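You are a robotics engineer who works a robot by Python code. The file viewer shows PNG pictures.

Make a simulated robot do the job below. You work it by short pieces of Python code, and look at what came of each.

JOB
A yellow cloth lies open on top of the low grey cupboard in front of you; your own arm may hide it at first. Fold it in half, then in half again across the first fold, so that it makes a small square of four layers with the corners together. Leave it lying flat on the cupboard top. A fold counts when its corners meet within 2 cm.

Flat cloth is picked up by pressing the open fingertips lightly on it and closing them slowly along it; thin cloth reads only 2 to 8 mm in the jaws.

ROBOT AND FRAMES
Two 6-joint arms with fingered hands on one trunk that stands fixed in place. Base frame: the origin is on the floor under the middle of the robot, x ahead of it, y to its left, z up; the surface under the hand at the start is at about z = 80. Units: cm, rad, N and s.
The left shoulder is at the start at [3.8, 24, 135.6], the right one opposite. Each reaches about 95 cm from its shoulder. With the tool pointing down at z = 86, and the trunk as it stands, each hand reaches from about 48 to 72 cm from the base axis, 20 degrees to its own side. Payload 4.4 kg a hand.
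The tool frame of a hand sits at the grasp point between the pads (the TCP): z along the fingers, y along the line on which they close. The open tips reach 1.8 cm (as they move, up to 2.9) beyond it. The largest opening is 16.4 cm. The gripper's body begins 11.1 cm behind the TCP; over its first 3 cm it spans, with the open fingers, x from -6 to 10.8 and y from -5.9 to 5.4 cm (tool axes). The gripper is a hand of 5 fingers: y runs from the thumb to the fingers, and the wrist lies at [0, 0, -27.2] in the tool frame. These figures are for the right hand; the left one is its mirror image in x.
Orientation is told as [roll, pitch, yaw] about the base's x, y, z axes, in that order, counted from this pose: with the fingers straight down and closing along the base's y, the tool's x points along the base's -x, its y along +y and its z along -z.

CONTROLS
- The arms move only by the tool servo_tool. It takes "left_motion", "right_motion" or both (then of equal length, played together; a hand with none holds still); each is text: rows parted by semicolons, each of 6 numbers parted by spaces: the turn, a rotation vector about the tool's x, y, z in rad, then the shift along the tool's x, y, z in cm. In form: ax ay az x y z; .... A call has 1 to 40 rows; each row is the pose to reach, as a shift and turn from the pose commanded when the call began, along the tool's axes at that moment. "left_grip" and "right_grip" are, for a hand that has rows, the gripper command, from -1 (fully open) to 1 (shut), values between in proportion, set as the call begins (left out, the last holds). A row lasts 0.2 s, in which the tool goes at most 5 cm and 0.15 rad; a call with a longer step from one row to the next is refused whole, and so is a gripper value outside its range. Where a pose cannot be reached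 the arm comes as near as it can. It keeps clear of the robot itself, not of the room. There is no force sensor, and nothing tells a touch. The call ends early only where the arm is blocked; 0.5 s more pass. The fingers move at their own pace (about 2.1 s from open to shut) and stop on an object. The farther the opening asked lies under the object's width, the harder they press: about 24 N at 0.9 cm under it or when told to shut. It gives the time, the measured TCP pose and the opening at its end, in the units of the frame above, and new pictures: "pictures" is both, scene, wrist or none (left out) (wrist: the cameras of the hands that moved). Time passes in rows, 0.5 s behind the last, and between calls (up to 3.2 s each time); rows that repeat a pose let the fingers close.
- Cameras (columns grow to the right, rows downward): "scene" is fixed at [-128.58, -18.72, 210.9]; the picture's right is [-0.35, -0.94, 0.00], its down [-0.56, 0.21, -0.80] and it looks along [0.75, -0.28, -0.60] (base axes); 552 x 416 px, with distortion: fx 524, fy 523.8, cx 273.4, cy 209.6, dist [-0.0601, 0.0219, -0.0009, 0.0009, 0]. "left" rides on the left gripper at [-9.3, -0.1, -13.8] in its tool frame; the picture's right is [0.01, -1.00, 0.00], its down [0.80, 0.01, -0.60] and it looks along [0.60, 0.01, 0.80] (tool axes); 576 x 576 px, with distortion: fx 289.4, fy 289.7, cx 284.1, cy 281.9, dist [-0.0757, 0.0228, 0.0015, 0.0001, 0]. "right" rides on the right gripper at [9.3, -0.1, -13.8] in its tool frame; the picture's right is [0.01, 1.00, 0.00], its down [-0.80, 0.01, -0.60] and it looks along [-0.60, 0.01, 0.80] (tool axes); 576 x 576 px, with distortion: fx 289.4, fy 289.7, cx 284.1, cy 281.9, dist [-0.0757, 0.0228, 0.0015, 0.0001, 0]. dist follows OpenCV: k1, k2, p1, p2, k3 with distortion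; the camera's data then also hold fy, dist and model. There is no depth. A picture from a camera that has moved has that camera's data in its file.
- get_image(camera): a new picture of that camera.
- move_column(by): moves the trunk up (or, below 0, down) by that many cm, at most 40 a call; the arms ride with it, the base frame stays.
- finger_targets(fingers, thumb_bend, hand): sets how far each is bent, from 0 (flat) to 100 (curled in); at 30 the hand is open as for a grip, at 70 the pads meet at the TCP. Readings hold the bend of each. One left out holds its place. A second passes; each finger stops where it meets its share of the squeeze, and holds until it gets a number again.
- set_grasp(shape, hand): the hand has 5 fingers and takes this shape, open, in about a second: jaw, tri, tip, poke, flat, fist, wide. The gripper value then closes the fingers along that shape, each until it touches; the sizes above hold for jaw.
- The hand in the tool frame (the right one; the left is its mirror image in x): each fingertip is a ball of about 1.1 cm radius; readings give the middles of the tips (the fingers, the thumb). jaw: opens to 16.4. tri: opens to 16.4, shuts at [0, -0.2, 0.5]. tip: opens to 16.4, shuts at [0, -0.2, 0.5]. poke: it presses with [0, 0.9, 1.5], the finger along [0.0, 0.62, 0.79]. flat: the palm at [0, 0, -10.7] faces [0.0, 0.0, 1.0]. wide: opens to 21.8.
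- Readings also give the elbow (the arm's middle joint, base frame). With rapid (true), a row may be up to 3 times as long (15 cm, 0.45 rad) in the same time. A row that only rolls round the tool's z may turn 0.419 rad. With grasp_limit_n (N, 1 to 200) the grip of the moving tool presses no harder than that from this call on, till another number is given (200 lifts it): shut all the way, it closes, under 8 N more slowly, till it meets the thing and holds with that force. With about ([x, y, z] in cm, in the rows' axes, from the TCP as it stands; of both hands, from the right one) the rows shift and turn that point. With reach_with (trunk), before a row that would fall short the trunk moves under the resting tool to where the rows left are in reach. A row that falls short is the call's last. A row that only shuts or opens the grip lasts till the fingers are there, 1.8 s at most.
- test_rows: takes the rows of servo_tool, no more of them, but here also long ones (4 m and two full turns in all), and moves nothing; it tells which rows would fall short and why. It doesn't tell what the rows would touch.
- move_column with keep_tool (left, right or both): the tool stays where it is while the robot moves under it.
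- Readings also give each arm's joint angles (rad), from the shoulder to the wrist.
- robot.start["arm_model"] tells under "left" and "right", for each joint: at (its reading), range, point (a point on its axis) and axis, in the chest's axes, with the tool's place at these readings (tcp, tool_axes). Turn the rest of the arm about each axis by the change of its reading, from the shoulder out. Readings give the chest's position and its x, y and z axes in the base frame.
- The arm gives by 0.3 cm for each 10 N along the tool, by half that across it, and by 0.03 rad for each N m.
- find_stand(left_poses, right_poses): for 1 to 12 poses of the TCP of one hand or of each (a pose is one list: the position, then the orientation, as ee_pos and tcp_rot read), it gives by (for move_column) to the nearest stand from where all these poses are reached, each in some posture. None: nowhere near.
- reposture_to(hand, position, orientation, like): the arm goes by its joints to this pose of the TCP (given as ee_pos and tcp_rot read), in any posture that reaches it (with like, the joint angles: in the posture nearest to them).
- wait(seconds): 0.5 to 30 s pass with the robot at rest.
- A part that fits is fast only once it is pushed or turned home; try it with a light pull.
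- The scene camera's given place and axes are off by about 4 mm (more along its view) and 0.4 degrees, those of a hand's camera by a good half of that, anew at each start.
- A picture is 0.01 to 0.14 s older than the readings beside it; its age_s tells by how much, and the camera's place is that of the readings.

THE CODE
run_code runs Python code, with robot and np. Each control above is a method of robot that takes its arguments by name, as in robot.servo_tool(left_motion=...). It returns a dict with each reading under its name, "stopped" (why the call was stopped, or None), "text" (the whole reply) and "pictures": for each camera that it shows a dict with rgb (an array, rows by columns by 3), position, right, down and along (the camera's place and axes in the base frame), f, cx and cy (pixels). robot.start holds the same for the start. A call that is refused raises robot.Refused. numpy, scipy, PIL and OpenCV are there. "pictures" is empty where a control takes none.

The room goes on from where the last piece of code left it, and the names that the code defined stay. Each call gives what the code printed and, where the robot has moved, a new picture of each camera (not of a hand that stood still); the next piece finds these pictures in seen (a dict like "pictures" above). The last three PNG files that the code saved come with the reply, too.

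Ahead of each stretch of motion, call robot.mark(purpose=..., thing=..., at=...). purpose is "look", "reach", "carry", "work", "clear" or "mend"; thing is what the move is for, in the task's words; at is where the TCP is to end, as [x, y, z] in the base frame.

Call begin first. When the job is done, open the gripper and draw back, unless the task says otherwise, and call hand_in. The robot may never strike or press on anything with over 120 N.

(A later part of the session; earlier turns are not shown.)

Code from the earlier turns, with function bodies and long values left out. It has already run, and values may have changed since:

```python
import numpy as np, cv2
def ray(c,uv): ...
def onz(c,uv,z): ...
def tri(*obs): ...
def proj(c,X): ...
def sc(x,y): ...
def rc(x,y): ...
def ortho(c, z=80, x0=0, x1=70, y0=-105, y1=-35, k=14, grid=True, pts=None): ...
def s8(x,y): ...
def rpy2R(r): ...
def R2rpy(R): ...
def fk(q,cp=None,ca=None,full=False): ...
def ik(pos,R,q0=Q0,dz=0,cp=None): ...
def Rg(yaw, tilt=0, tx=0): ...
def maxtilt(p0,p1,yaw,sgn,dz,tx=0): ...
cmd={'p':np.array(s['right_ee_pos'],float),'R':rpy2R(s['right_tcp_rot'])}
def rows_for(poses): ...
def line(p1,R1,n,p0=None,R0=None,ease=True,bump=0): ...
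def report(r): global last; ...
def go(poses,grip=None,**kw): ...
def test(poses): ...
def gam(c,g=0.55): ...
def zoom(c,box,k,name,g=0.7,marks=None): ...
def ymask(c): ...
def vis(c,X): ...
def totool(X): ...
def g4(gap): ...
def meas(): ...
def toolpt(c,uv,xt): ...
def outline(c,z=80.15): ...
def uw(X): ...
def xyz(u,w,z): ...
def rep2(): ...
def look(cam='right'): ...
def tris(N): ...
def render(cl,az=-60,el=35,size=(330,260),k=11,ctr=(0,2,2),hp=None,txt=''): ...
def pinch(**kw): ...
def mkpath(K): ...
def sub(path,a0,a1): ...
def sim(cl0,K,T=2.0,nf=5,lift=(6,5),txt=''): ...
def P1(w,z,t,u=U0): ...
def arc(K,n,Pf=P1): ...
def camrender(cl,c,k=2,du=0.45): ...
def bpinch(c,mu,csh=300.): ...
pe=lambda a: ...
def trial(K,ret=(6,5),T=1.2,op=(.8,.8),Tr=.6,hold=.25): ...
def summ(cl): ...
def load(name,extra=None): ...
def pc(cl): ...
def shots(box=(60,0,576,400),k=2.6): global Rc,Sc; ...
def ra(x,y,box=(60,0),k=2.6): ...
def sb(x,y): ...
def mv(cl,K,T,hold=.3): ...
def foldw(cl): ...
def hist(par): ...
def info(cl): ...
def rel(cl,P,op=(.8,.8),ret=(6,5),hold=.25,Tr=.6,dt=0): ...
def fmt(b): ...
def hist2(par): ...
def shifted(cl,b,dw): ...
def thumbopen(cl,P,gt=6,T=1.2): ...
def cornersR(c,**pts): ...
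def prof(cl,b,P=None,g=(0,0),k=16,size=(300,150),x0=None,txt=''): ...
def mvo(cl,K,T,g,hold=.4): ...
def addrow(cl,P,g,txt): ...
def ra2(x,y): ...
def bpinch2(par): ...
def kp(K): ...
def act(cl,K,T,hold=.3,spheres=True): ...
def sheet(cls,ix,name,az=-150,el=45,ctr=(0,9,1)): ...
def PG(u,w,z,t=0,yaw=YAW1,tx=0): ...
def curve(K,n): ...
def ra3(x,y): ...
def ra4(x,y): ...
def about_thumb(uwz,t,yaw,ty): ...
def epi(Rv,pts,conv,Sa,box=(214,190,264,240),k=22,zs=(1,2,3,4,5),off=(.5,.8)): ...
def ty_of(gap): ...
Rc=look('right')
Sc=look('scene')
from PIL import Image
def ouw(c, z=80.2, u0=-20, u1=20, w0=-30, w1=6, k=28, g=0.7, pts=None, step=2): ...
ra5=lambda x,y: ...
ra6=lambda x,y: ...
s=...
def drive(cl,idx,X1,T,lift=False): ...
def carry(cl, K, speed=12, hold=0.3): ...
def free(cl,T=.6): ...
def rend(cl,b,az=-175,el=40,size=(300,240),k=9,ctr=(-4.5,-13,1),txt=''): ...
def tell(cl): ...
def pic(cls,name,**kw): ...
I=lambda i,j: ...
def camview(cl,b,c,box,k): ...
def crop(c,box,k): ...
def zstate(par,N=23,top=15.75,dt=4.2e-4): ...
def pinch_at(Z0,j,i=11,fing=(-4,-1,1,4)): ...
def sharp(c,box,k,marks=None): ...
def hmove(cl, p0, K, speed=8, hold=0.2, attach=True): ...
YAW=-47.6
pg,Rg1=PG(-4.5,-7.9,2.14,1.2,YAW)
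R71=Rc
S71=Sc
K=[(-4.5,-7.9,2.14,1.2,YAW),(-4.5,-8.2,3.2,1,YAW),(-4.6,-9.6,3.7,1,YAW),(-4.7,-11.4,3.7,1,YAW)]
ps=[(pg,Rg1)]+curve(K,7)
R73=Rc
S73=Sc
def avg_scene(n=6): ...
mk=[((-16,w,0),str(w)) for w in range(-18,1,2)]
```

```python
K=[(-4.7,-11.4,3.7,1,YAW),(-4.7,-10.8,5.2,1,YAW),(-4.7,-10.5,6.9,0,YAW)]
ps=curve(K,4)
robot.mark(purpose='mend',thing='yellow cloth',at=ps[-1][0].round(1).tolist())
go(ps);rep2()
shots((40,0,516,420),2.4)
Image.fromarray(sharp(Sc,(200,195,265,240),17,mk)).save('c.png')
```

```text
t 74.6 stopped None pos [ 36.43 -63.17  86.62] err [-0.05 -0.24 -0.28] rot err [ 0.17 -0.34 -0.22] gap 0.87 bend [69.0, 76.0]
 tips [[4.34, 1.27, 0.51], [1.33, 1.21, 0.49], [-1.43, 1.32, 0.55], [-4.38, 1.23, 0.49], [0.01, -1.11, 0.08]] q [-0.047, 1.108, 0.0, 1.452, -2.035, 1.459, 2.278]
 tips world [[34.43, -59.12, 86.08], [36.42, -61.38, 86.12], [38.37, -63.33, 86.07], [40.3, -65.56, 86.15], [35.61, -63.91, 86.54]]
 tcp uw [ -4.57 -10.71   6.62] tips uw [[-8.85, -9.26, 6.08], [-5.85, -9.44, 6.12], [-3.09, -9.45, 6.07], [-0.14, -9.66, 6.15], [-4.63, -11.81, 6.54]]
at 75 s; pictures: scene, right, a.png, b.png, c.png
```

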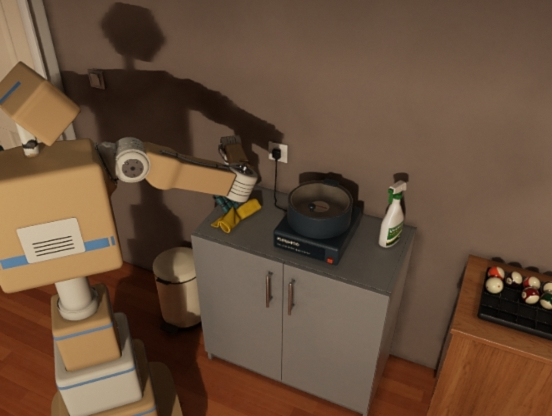

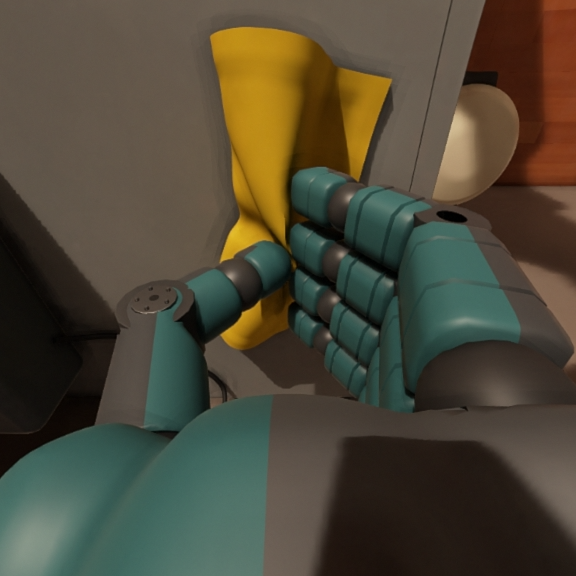

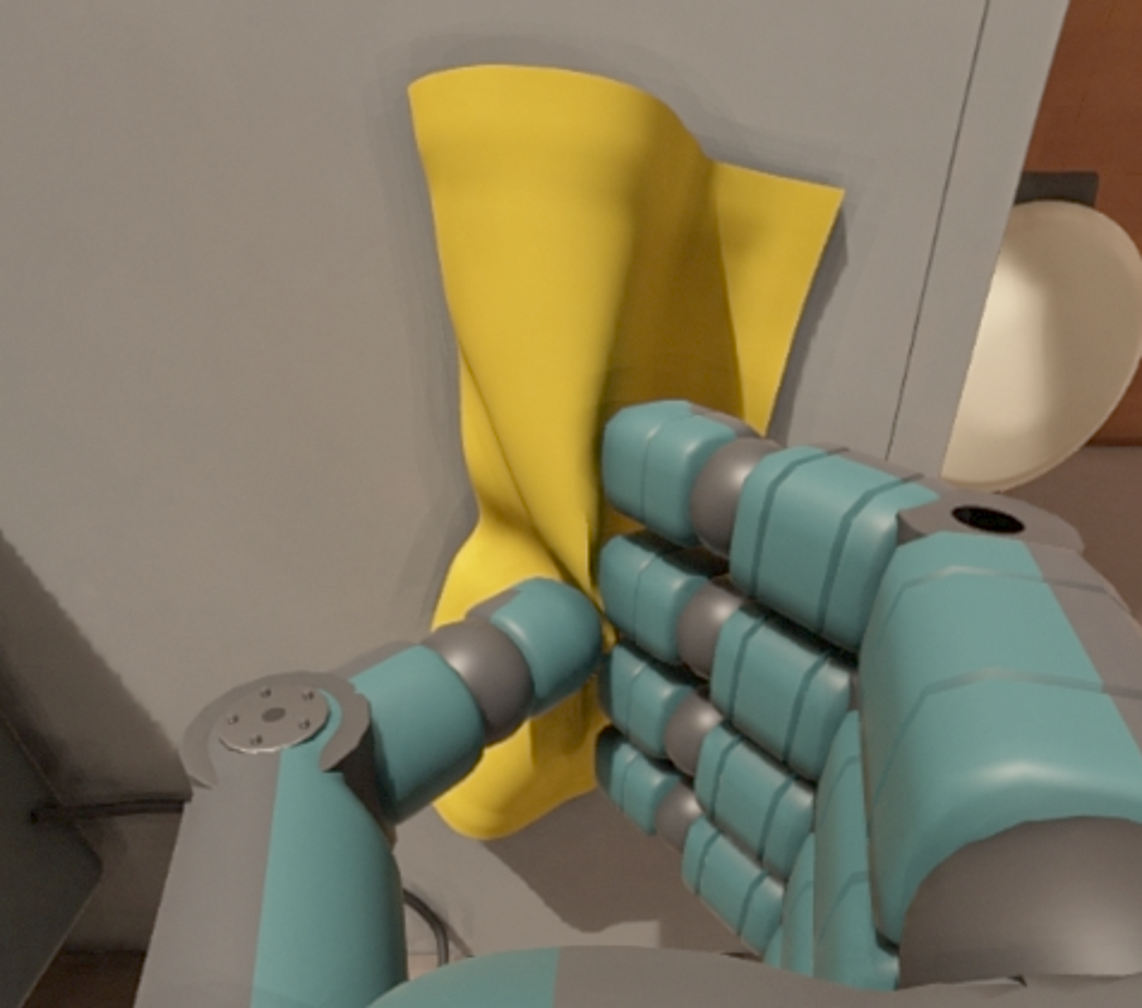

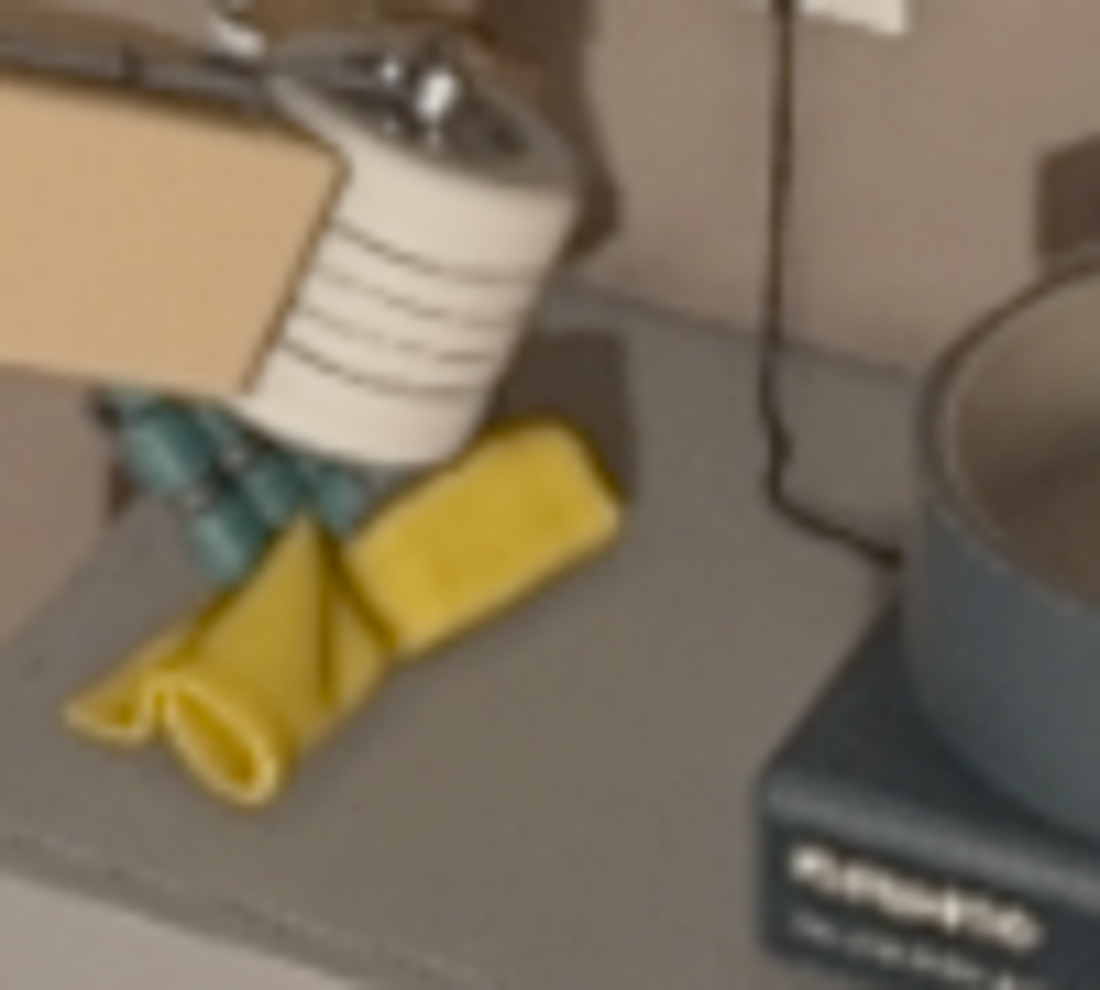

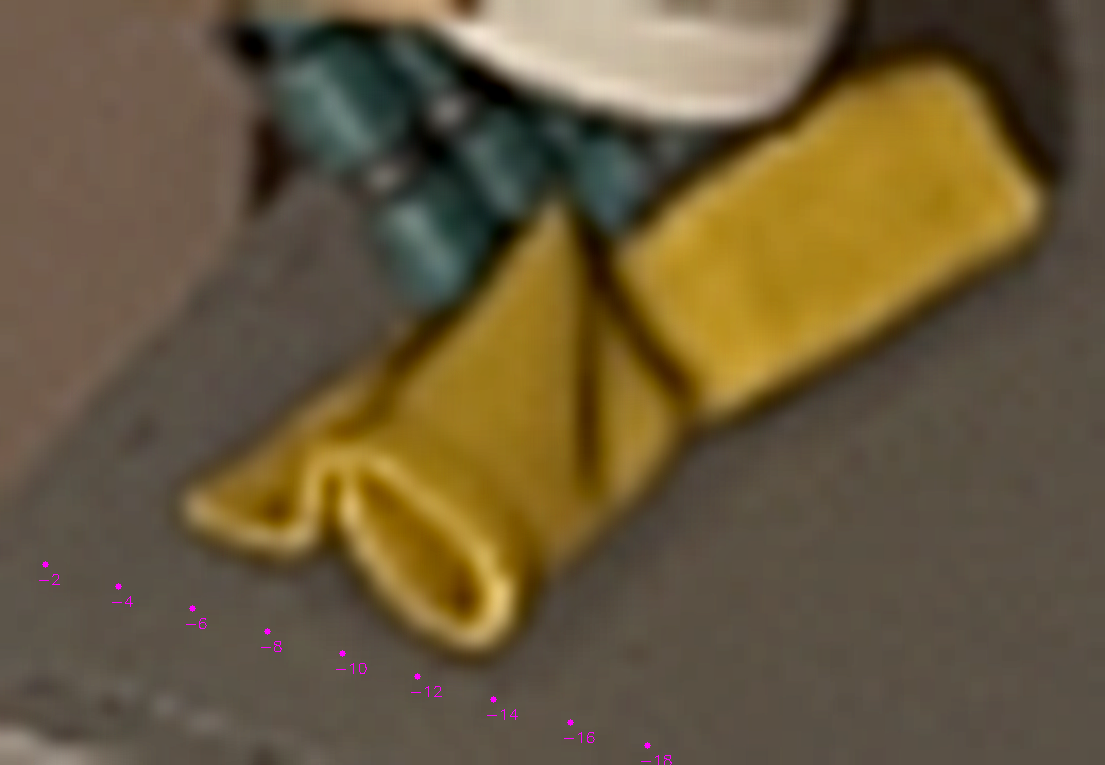

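```python
K=[(-4.7,-10.5,6.9,0,YAW),(-4.7,-10.5,4.2,1,YAW),(-4.7,-10.0,2.1,1.2,YAW)]
ps=curve(K,6)
robot.mark(purpose='mend',thing='yellow cloth',at=ps[-1][0].round(1).tolist())
go(ps);rep2()
shots((40,0,516,420),2.4)
Image.fromarray(sharp(Sc,(200,195,265,240),17,mk)).save('c.png')
```

```text
t 76.4 stopped None pos [ 36.83 -62.74  82.22] err [-0.01 -0.16  0.12] rot err [ 0.12 -0.41 -0.38] gap 0.84 bend [70.0, 76.0]
 tips [[4.34, 1.27, 0.51], [1.33, 1.21, 0.49], [-1.43, 1.32, 0.55], [-4.38, 1.23, 0.49], [0.01, -1.11, 0.08]] q [0.007, 0.986, 0.0, 1.354, -2.169, 1.459, 2.22]
 tips world [[34.81, -58.7, 81.65], [36.81, -60.95, 81.69], [38.76, -62.9, 81.65], [40.7, -65.13, 81.73], [36.01, -63.49, 82.17]]
 tcp uw [ -4.59 -10.12   2.22] tips uw [[-8.88, -8.69, 1.65], [-5.87, -8.87, 1.69], [-3.11, -8.87, 1.65], [-0.17, -9.07, 1.73], [-4.65, -11.23, 2.17]]
at 76 s; pictures: scene, right, a.png, b.png, c.png
```

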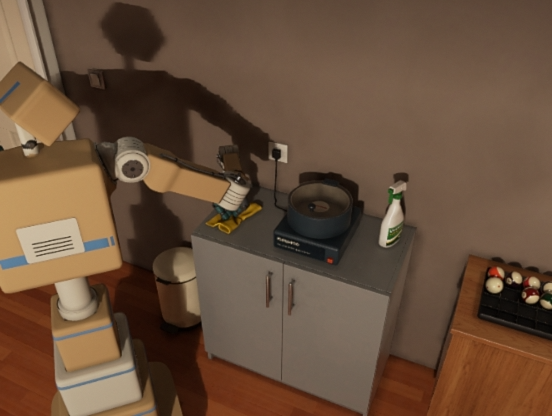

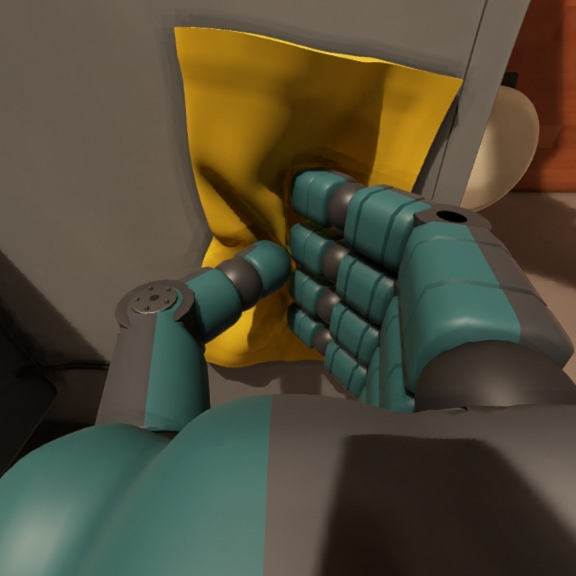

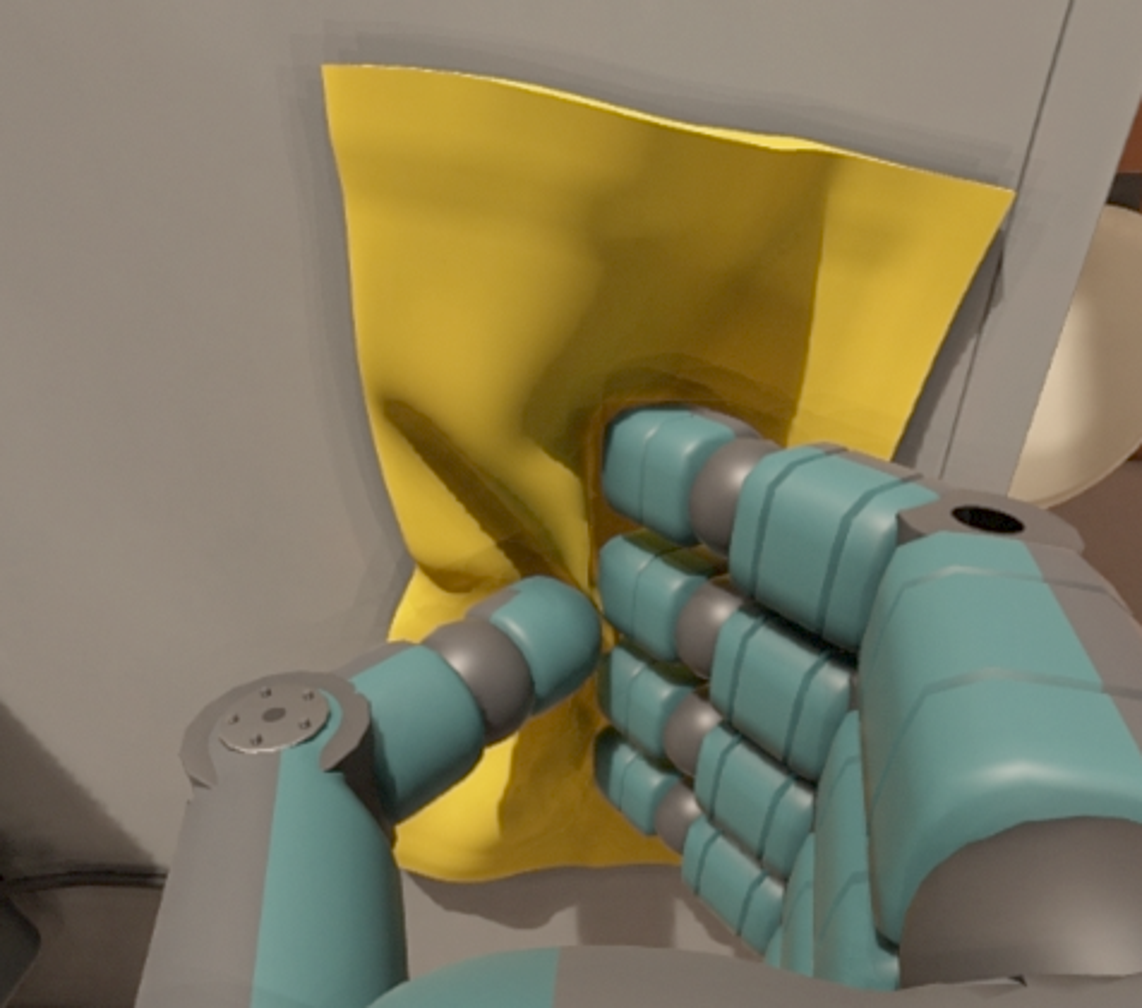

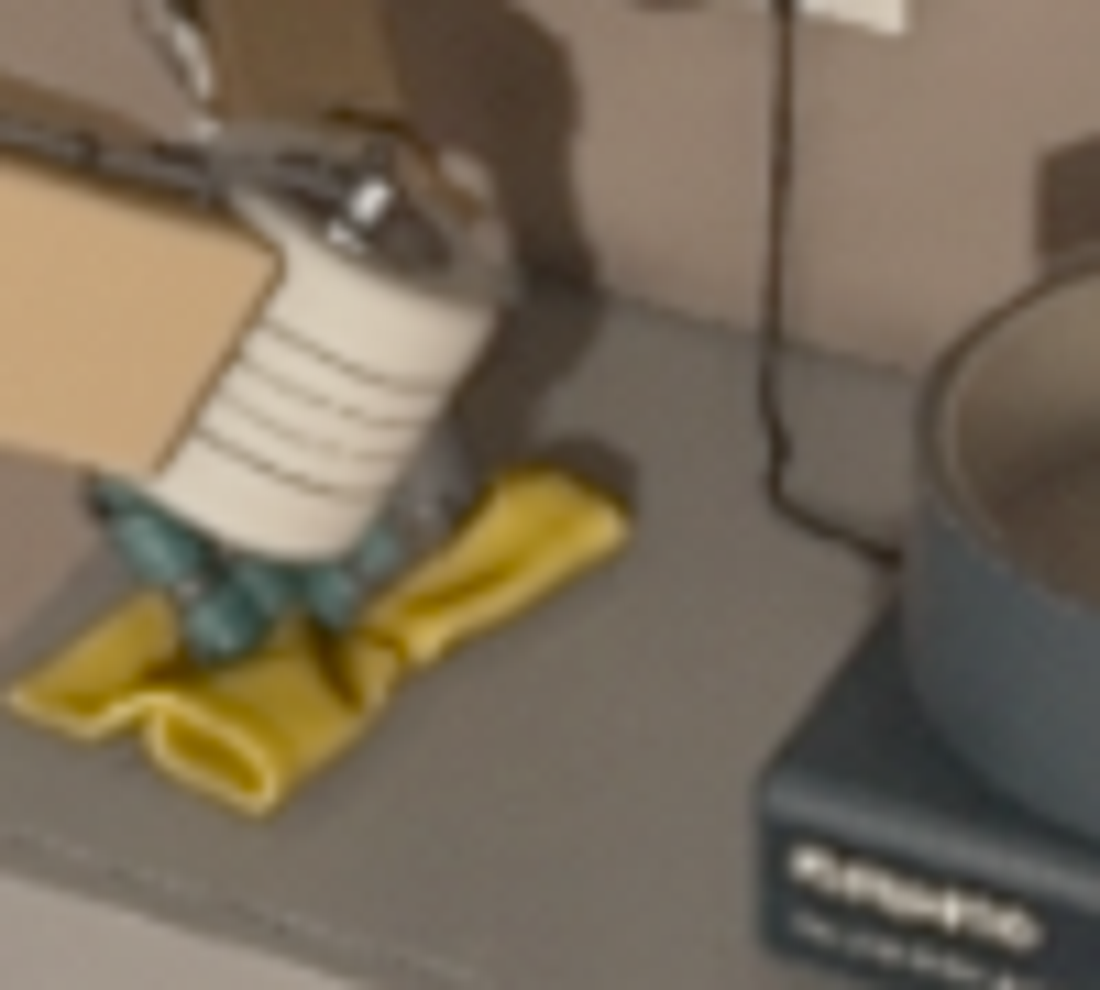

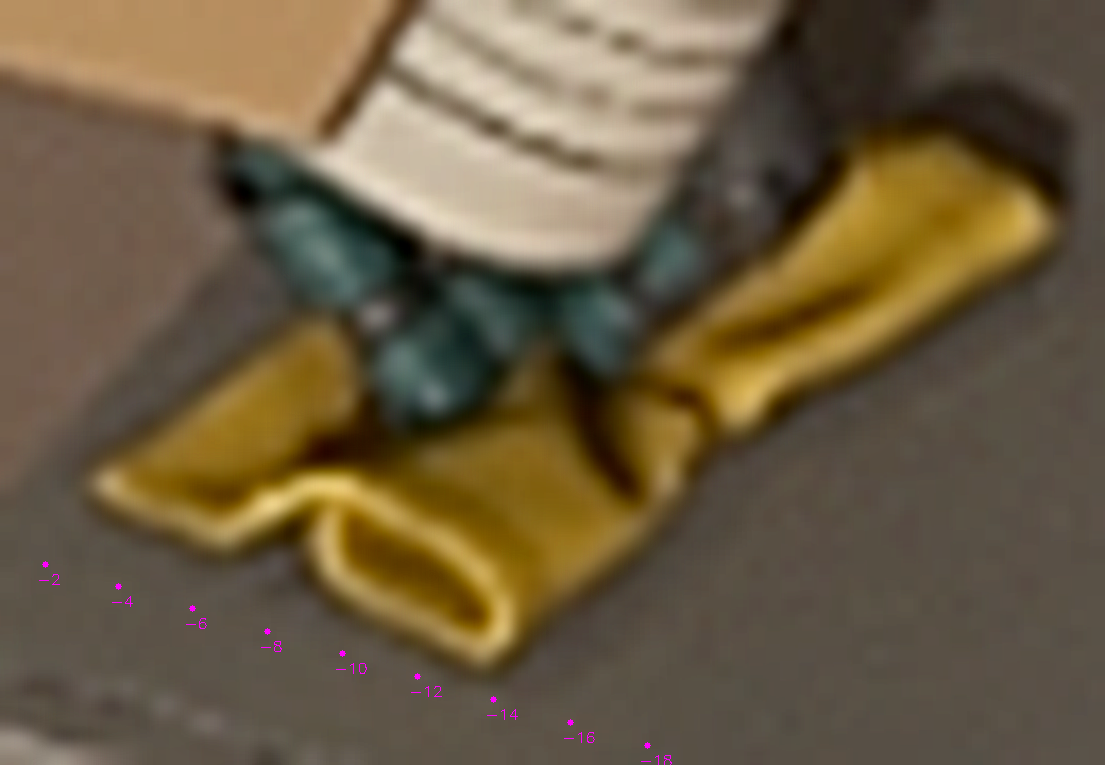

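```python
go([(cmd['p'],cmd['R'])]*2,grip=g4(4.6));rep2()
shots((40,0,516,420),2.4)
Image.fromarray(sharp(Sc,(200,195,265,240),17,mk)).save('c.png')
```

```text
t 77.9 stopped None pos [ 36.94 -62.75  82.31] err [ 0.1  -0.17  0.21] rot err [ 0.12 -0.41 -0.38] gap 4.42 bend [59.0, 60.0]
 tips [[4.29, 3.23, 0.55], [1.42, 3.32, 0.63], [-1.4, 3.32, 0.59], [-4.34, 3.33, 0.51], [-0.03, -3.11, 0.15]] q [0.009, 0.984, 0.0, 1.356, -2.171, 1.457, 2.22]
 tips world [[36.39, -57.42, 81.66], [38.4, -59.47, 81.59], [40.32, -61.54, 81.65], [42.33, -63.68, 81.75], [34.68, -64.89, 82.23]]
 tcp uw [ -4.51 -10.05   2.31] tips uw [[-8.67, -6.67, 1.66], [-5.79, -6.69, 1.59], [-2.98, -6.8, 1.65], [-0.04, -6.9, 1.75], [-4.6, -13.16, 2.23]]
at 78 s; pictures: scene, right, a.png, b.png, c.png
```

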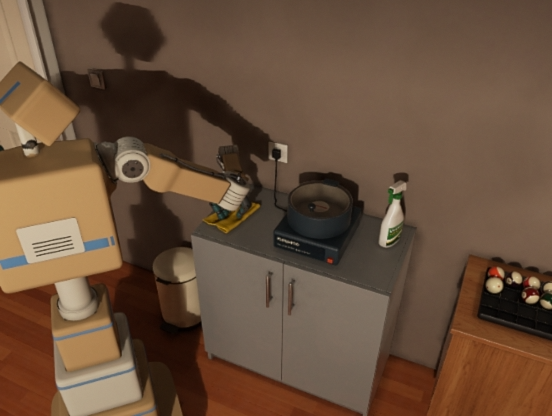

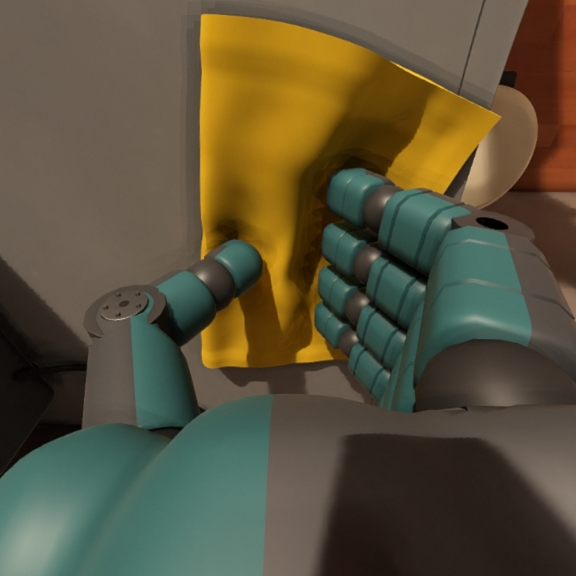

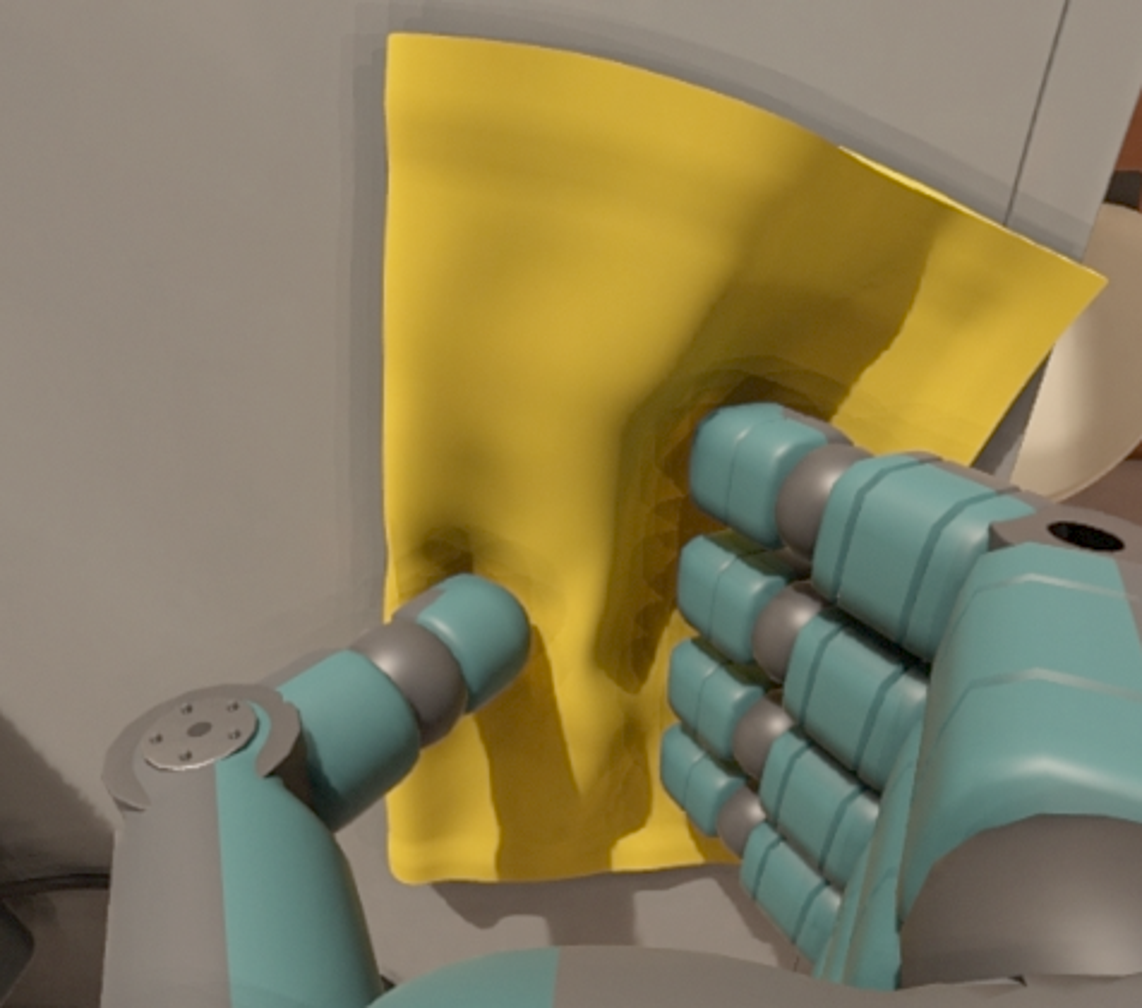

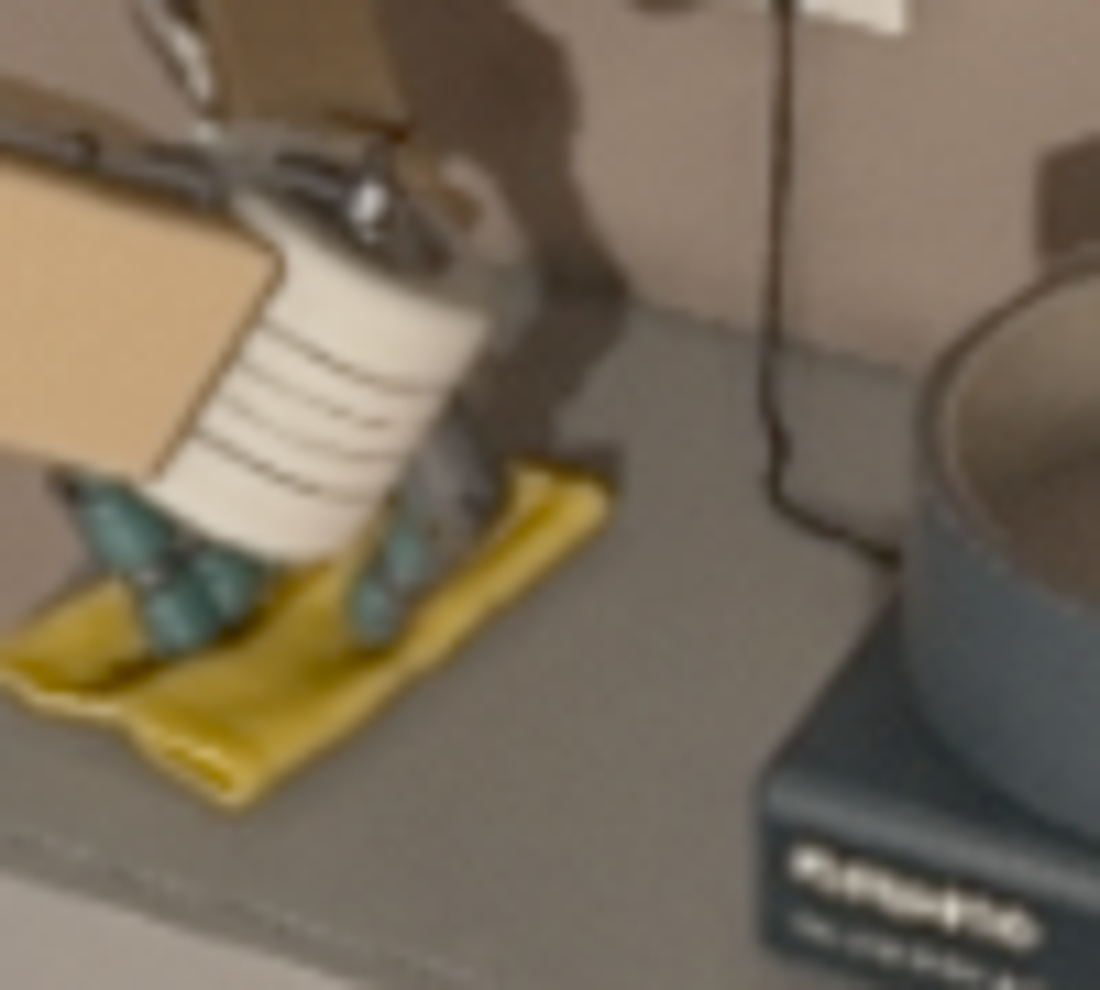

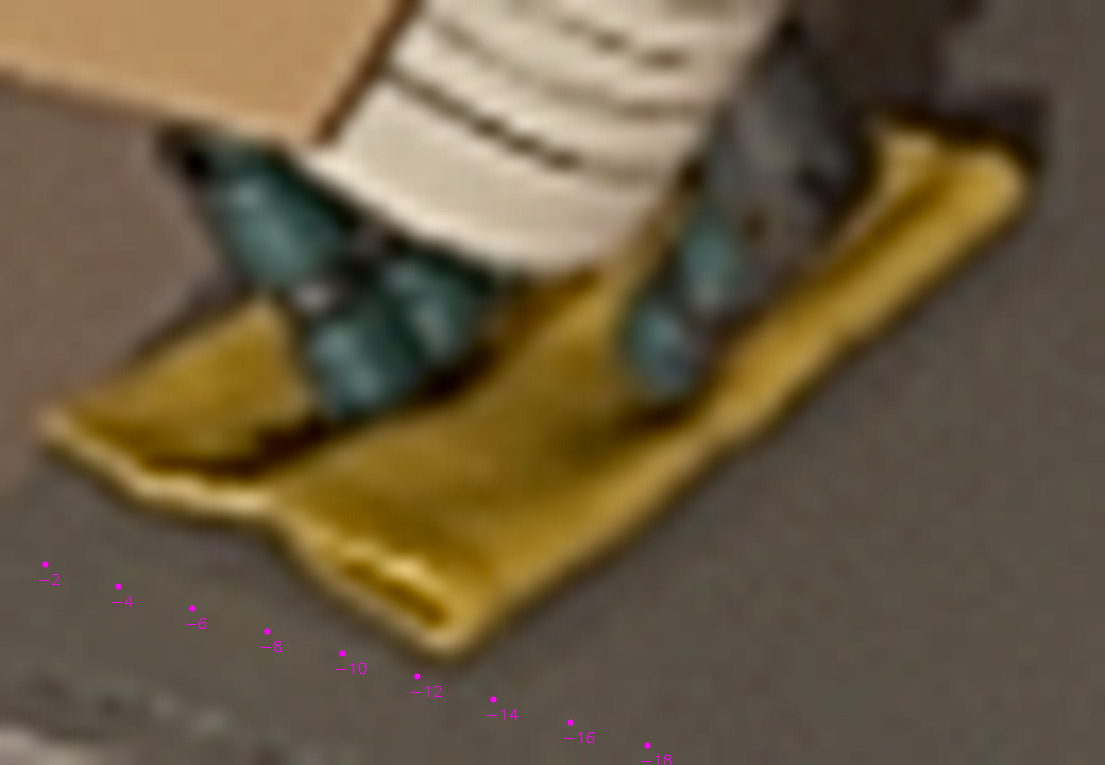

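```python
K=[(-4.7,-10.0,2.1,1.2,YAW),(-4.7,-9.9,4.0,1.2,YAW),(-4.4,-8.4,5.4,1,YAW-3),(-3.8,-5.6,5.4,.6,YAW-7)]
ps=curve(K,6)
robot.mark(purpose='reach',thing='yellow cloth',at=xyz(-3.8,-5.6,2.1).round(1).tolist())
go(ps);rep2()
shots((0,0,516,460),2.2)
Image.fromarray(ouw(Rc,80.3,u0=-19,u1=11,w0=-22,w1=6,k=36)).save('a.png')
Image.fromarray(sharp(Sc,(200,195,265,240),17,mk)).save('c.png')
```

```text
t 79.8 stopped None pos [ 40.47 -60.12  85.13] err [-0.12 -0.01 -0.27] rot err [ 0.2  -0.46 -0.28] gap 4.62 bend [59.0, 59.0]
 tips [[4.28, 3.51, 0.61], [1.41, 3.45, 0.59], [-1.39, 3.41, 0.61], [-4.3, 3.43, 0.62], [0.07, -3.7, 0.29]] q [0.093, 0.965, 0.0, 1.396, -2.196, 1.555, 2.402]
 tips world [[40.82, -54.61, 84.44], [42.45, -56.97, 84.48], [44.05, -59.27, 84.48], [45.76, -61.62, 84.5], [37.42, -62.23, 84.89]]
 tcp uw [-3.87 -5.69  5.13] tips uw [[-7.52, -1.55, 4.44], [-4.7, -2.07, 4.48], [-1.94, -2.56, 4.48], [0.93, -3.01, 4.5], [-4.54, -9.34, 4.89]]
at 80 s; pictures: scene, right, b.png, a.png, c.png
```

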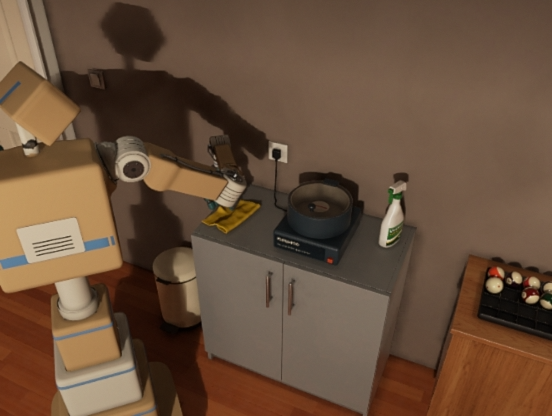

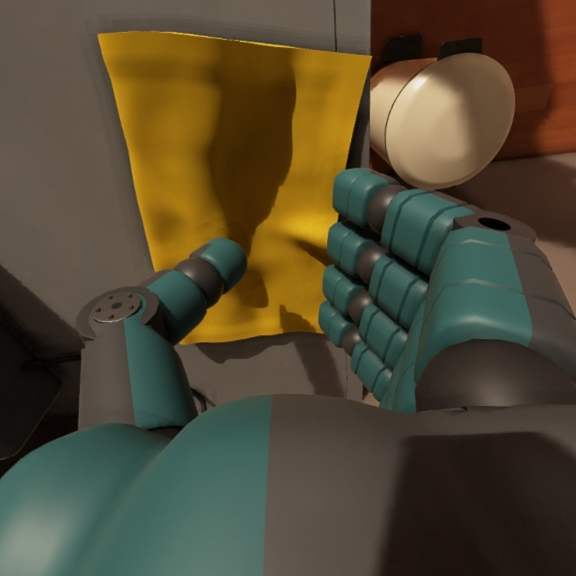

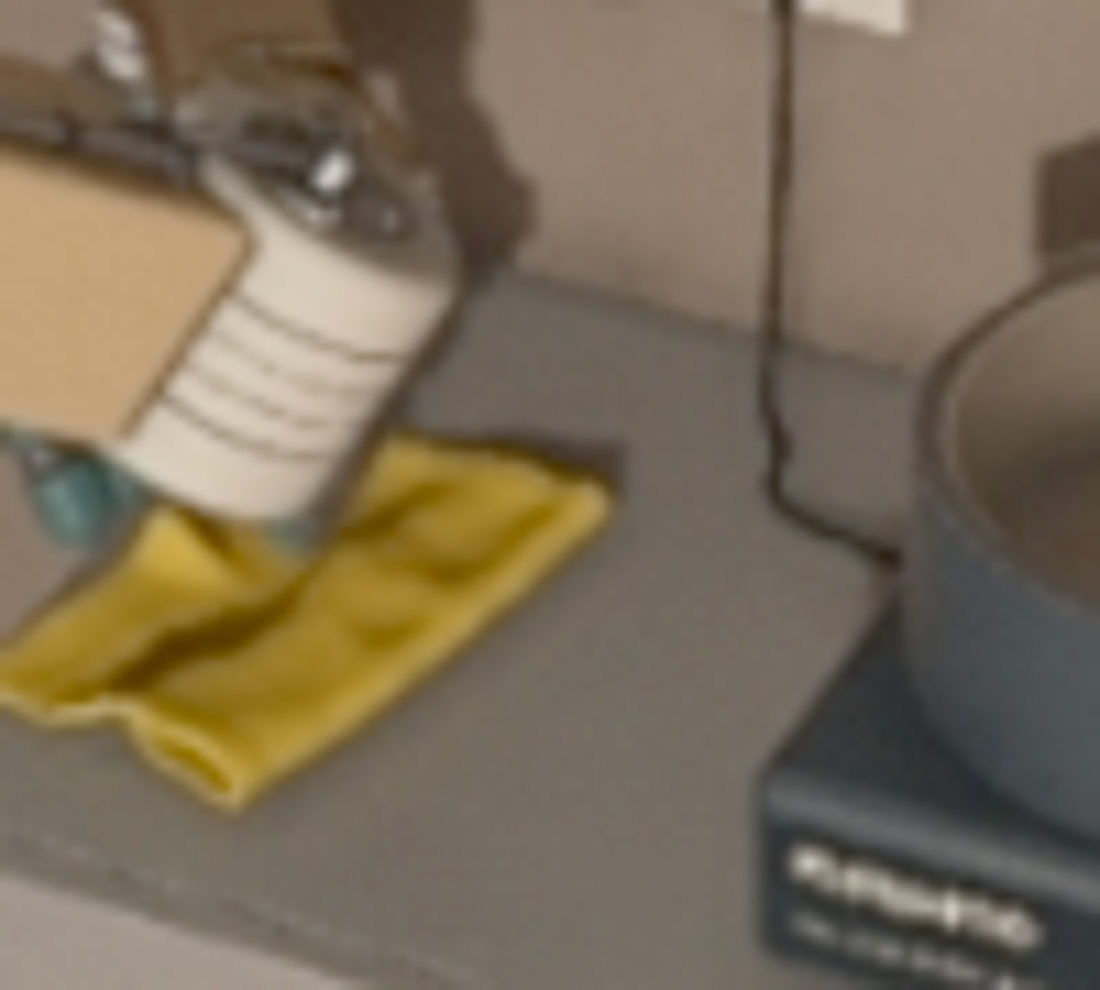

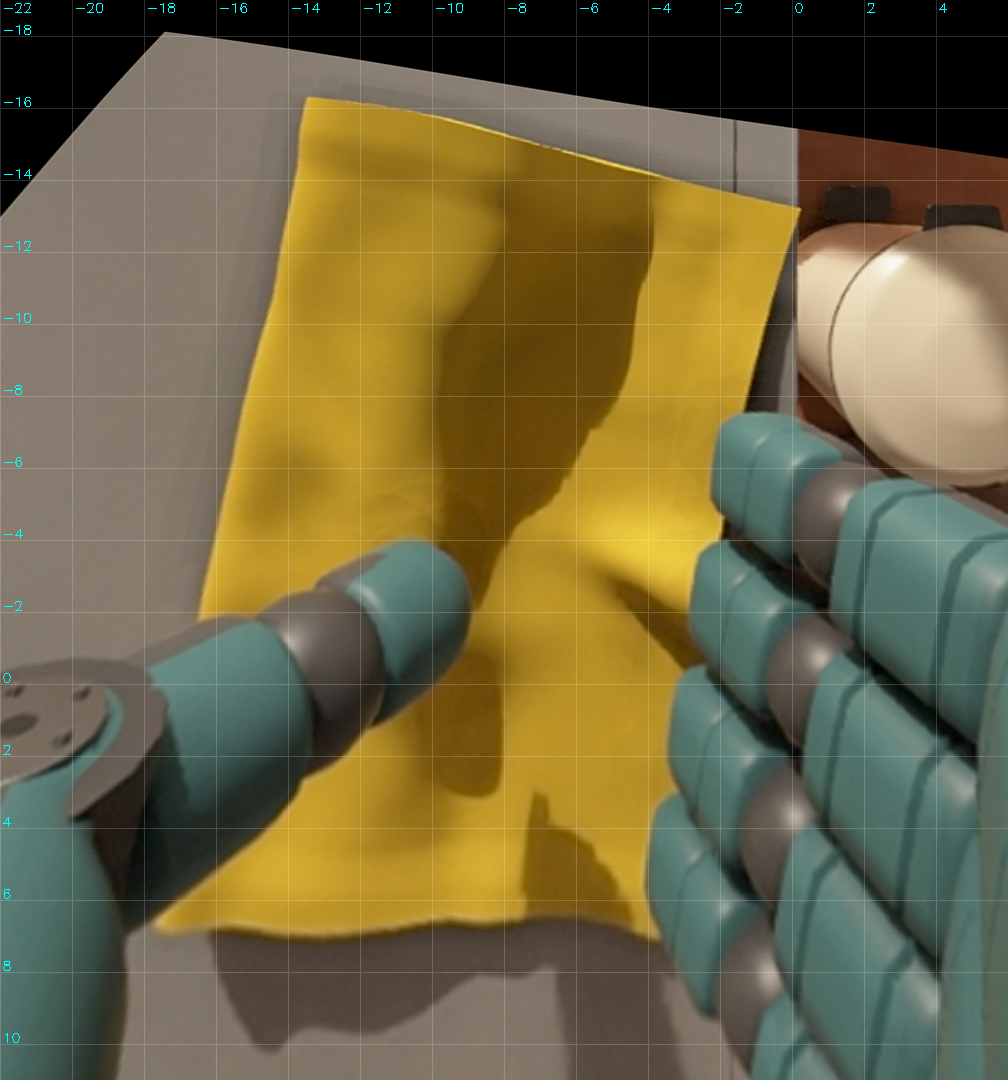

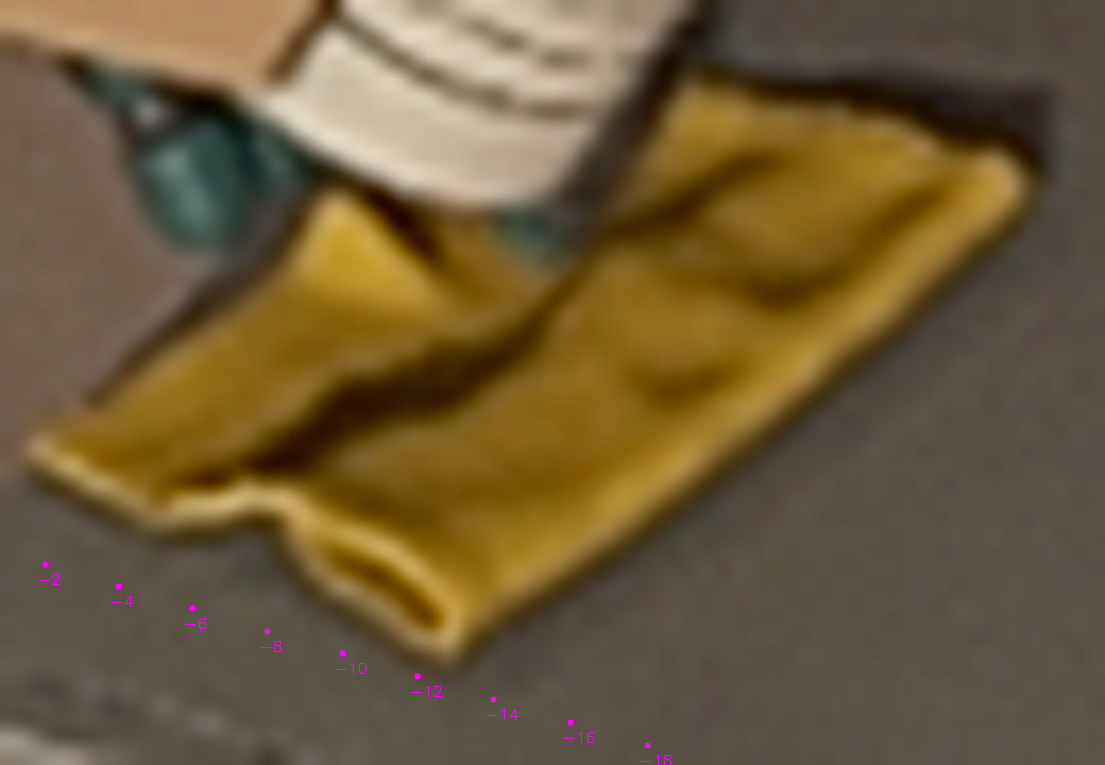

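```python
R80=Rc;S80=Sc
am=robot.start['arm_model']['right'];print([ (j['range']) for j in am['joints']] if isinstance(am,dict) and 'joints' in am else am)
for lean in (25,35,45,60):
    ps=[PG(-4,2,8,lean,-45),PG(-4,1.5,1,lean,-45)]
    print(lean,end=': ');test(ps)
```

```text
{'at': [-0.10472, 1.38317, 0.0, 1.80729, -1.7764, 1.50988, 1.77221], 'range': [[-1.15192, 2.96706], [-0.40143, 2.56563], [0.0, 0.0], [0.03491, 2.51327], [-2.86234, 2.86234], [-2.00713, 2.00713], [-3.00197, 3.00197]], 'point': [[1.21, -16.71, 0.15], [0.99, -23.9, 0.18], [0.48, -34.32, -1.75], [2.37, -58.73, -6.54], [13.16, -59.6, -7.66], [34.88, -55.17, -8.74], [34.96, -55.18, -14.24]], 'axis': [[-0.0017, -0.9546, 0.2979], [-0.9951, 0.0311, 0.094], [0.0, 0.0, 0.0], [0.0866, -0.1855, 0.9788], [0.9786, 0.1999, -0.0487], [-0.2004, 0.9797, -0.0052], [0.013, -0.0026, -0.9999]], 'slides': [False, False, False, False, False, False, False], 'tcp': [35.24, -55.24, -35.94], 'tool_axes': [[-0.9999, -0.0003, -0.013], [-0.0003, 1.0, -0.0026], [0.013, -0.0026, -0.9999]]}
25: right hand would fall short: row 1, 2 (row 1: joint 4 at its end (1 is at the shoulder); short by 0.7 cm and 0.052 rad; another posture of the arm reaches the last pose; with reach_with the robot looks for a place from which the rows are in reach)
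right fingertips at the last pose, as now bent (base frame): [[44.5, -50.0, 78.7], [46.5, -52.0, 78.7], [48.5, -54.0, 78.7], [50.5, -56.0, 78.8], [43.0, -57.5, 82.0]]
35: right hand would fall short: row 1, 2 (row 1: joint 4 at its end (1 is at the shoulder); short by 2.5 cm and 0.192 rad; another posture of the arm reaches the last pose; with reach_with the robot looks for a place from which the rows are in reach)
right fingertips at the last pose, as now bent (base frame): [[44.2, -50.2, 78.2], [46.2, -52.3, 78.2], [48.2, -54.3, 78.3], [50.3, -56.3, 78.3], [43.2, -57.3, 82.6]]
45: right hand would fall short: row 1, 2 (row 1: joint 4 at its end (1 is at the shoulder); short by 3.7 cm and 0.367 rad; another posture of the arm reaches the last pose; with reach_with the robot looks for a place from which the rows are in reach)
right fingertips at the last pose, as now bent (base frame): [[43.8, -50.6, 77.8], [45.9, -52.6, 77.8], [47.9, -54.6, 77.9], [49.9, -56.7, 77.9], [43.4, -57.0, 83.2]]
60: right hand would fall short: row 1, 2 (row 1: joint 4 at its end (1 is at the shoulder); short by 4.6 cm and 0.611 rad; the last pose is in reach with the trunk moved by -10.0 cm; with reach_with the robot looks for a place from which the rows are in reach)
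right fingertips at the last pose, as now bent (base frame): [[43.3, -51.2, 77.4], [45.3, -53.2, 77.4], [47.3, -55.2, 77.4], [49.4, -57.2, 77.4], [43.9, -56.5, 83.8]]
at 80 s; pictures: scene
```

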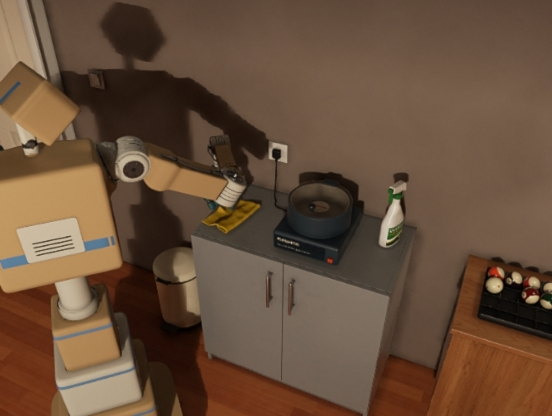

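```python
qn=np.array(last['right_joint angles']);print(qn,last['chest position'],s['chest position'],last['chest axes'])
qf=qn.copy();qf[4]+=np.pi;qf[5]*=-1;qf[6]-=np.pi
def both(P,dz=0):
    out=[]
    for q0 in (qn,qf):
        best=None
        for d7 in (0,-2.5,2.5):
            q=q0.copy();q[6]+=d7;r=ik(P[0],P[1],q,dz)
            if best is None or r[1]<best[1]-.01: best=r
        out.append(best)
    return ' | '.join('%5.2f %s'%(e,np.delete(q,2).round(2)) for q,e in out)
idx=[0,1,3,4,5,6]
for n,L_ in [('left edge',[(-4,1.5,1,l,-45) for l in (15,20,25,35,45,60)]),('carry',[(-4,-14,10,l,-45) for l in (0,20,35,50)]+[(-4,-12,3,l,-45) for l in (20,35,50)]),
   ('front edge, fingers under',[(-21.5,-10,1,l,-135) for l in (15,30,45,60)]),('its end',[(-2,-10,3,l,-135) for l in (0,-20,-35)]),('front edge, thumb under',[(-21.5,-10,1,l,45) for l in (-30,-45,-60)]),('its end',[(-2,-10,3,l,45) for l in (0,20,35)]),
   ('left edge fold end',[(-8,-18,3,l,-45) for l in (-15,-30,-45)])]:
    print(n)
    for k in L_: print('  ',k,both(PG(*k)))
```

```text
Traceback (most recent call last):
  File "code110", line 1, in <module>
    qn=np.array(last['right_joint angles']);print(qn,last['chest position'],s['chest position'],last['chest axes'])
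                                                                            ~^^^^^^^^^^^^^^^^^^
TypeError: tuple indices must be integers or slices, not str
at 80 s; pictures: none, as the robot has not moved
```

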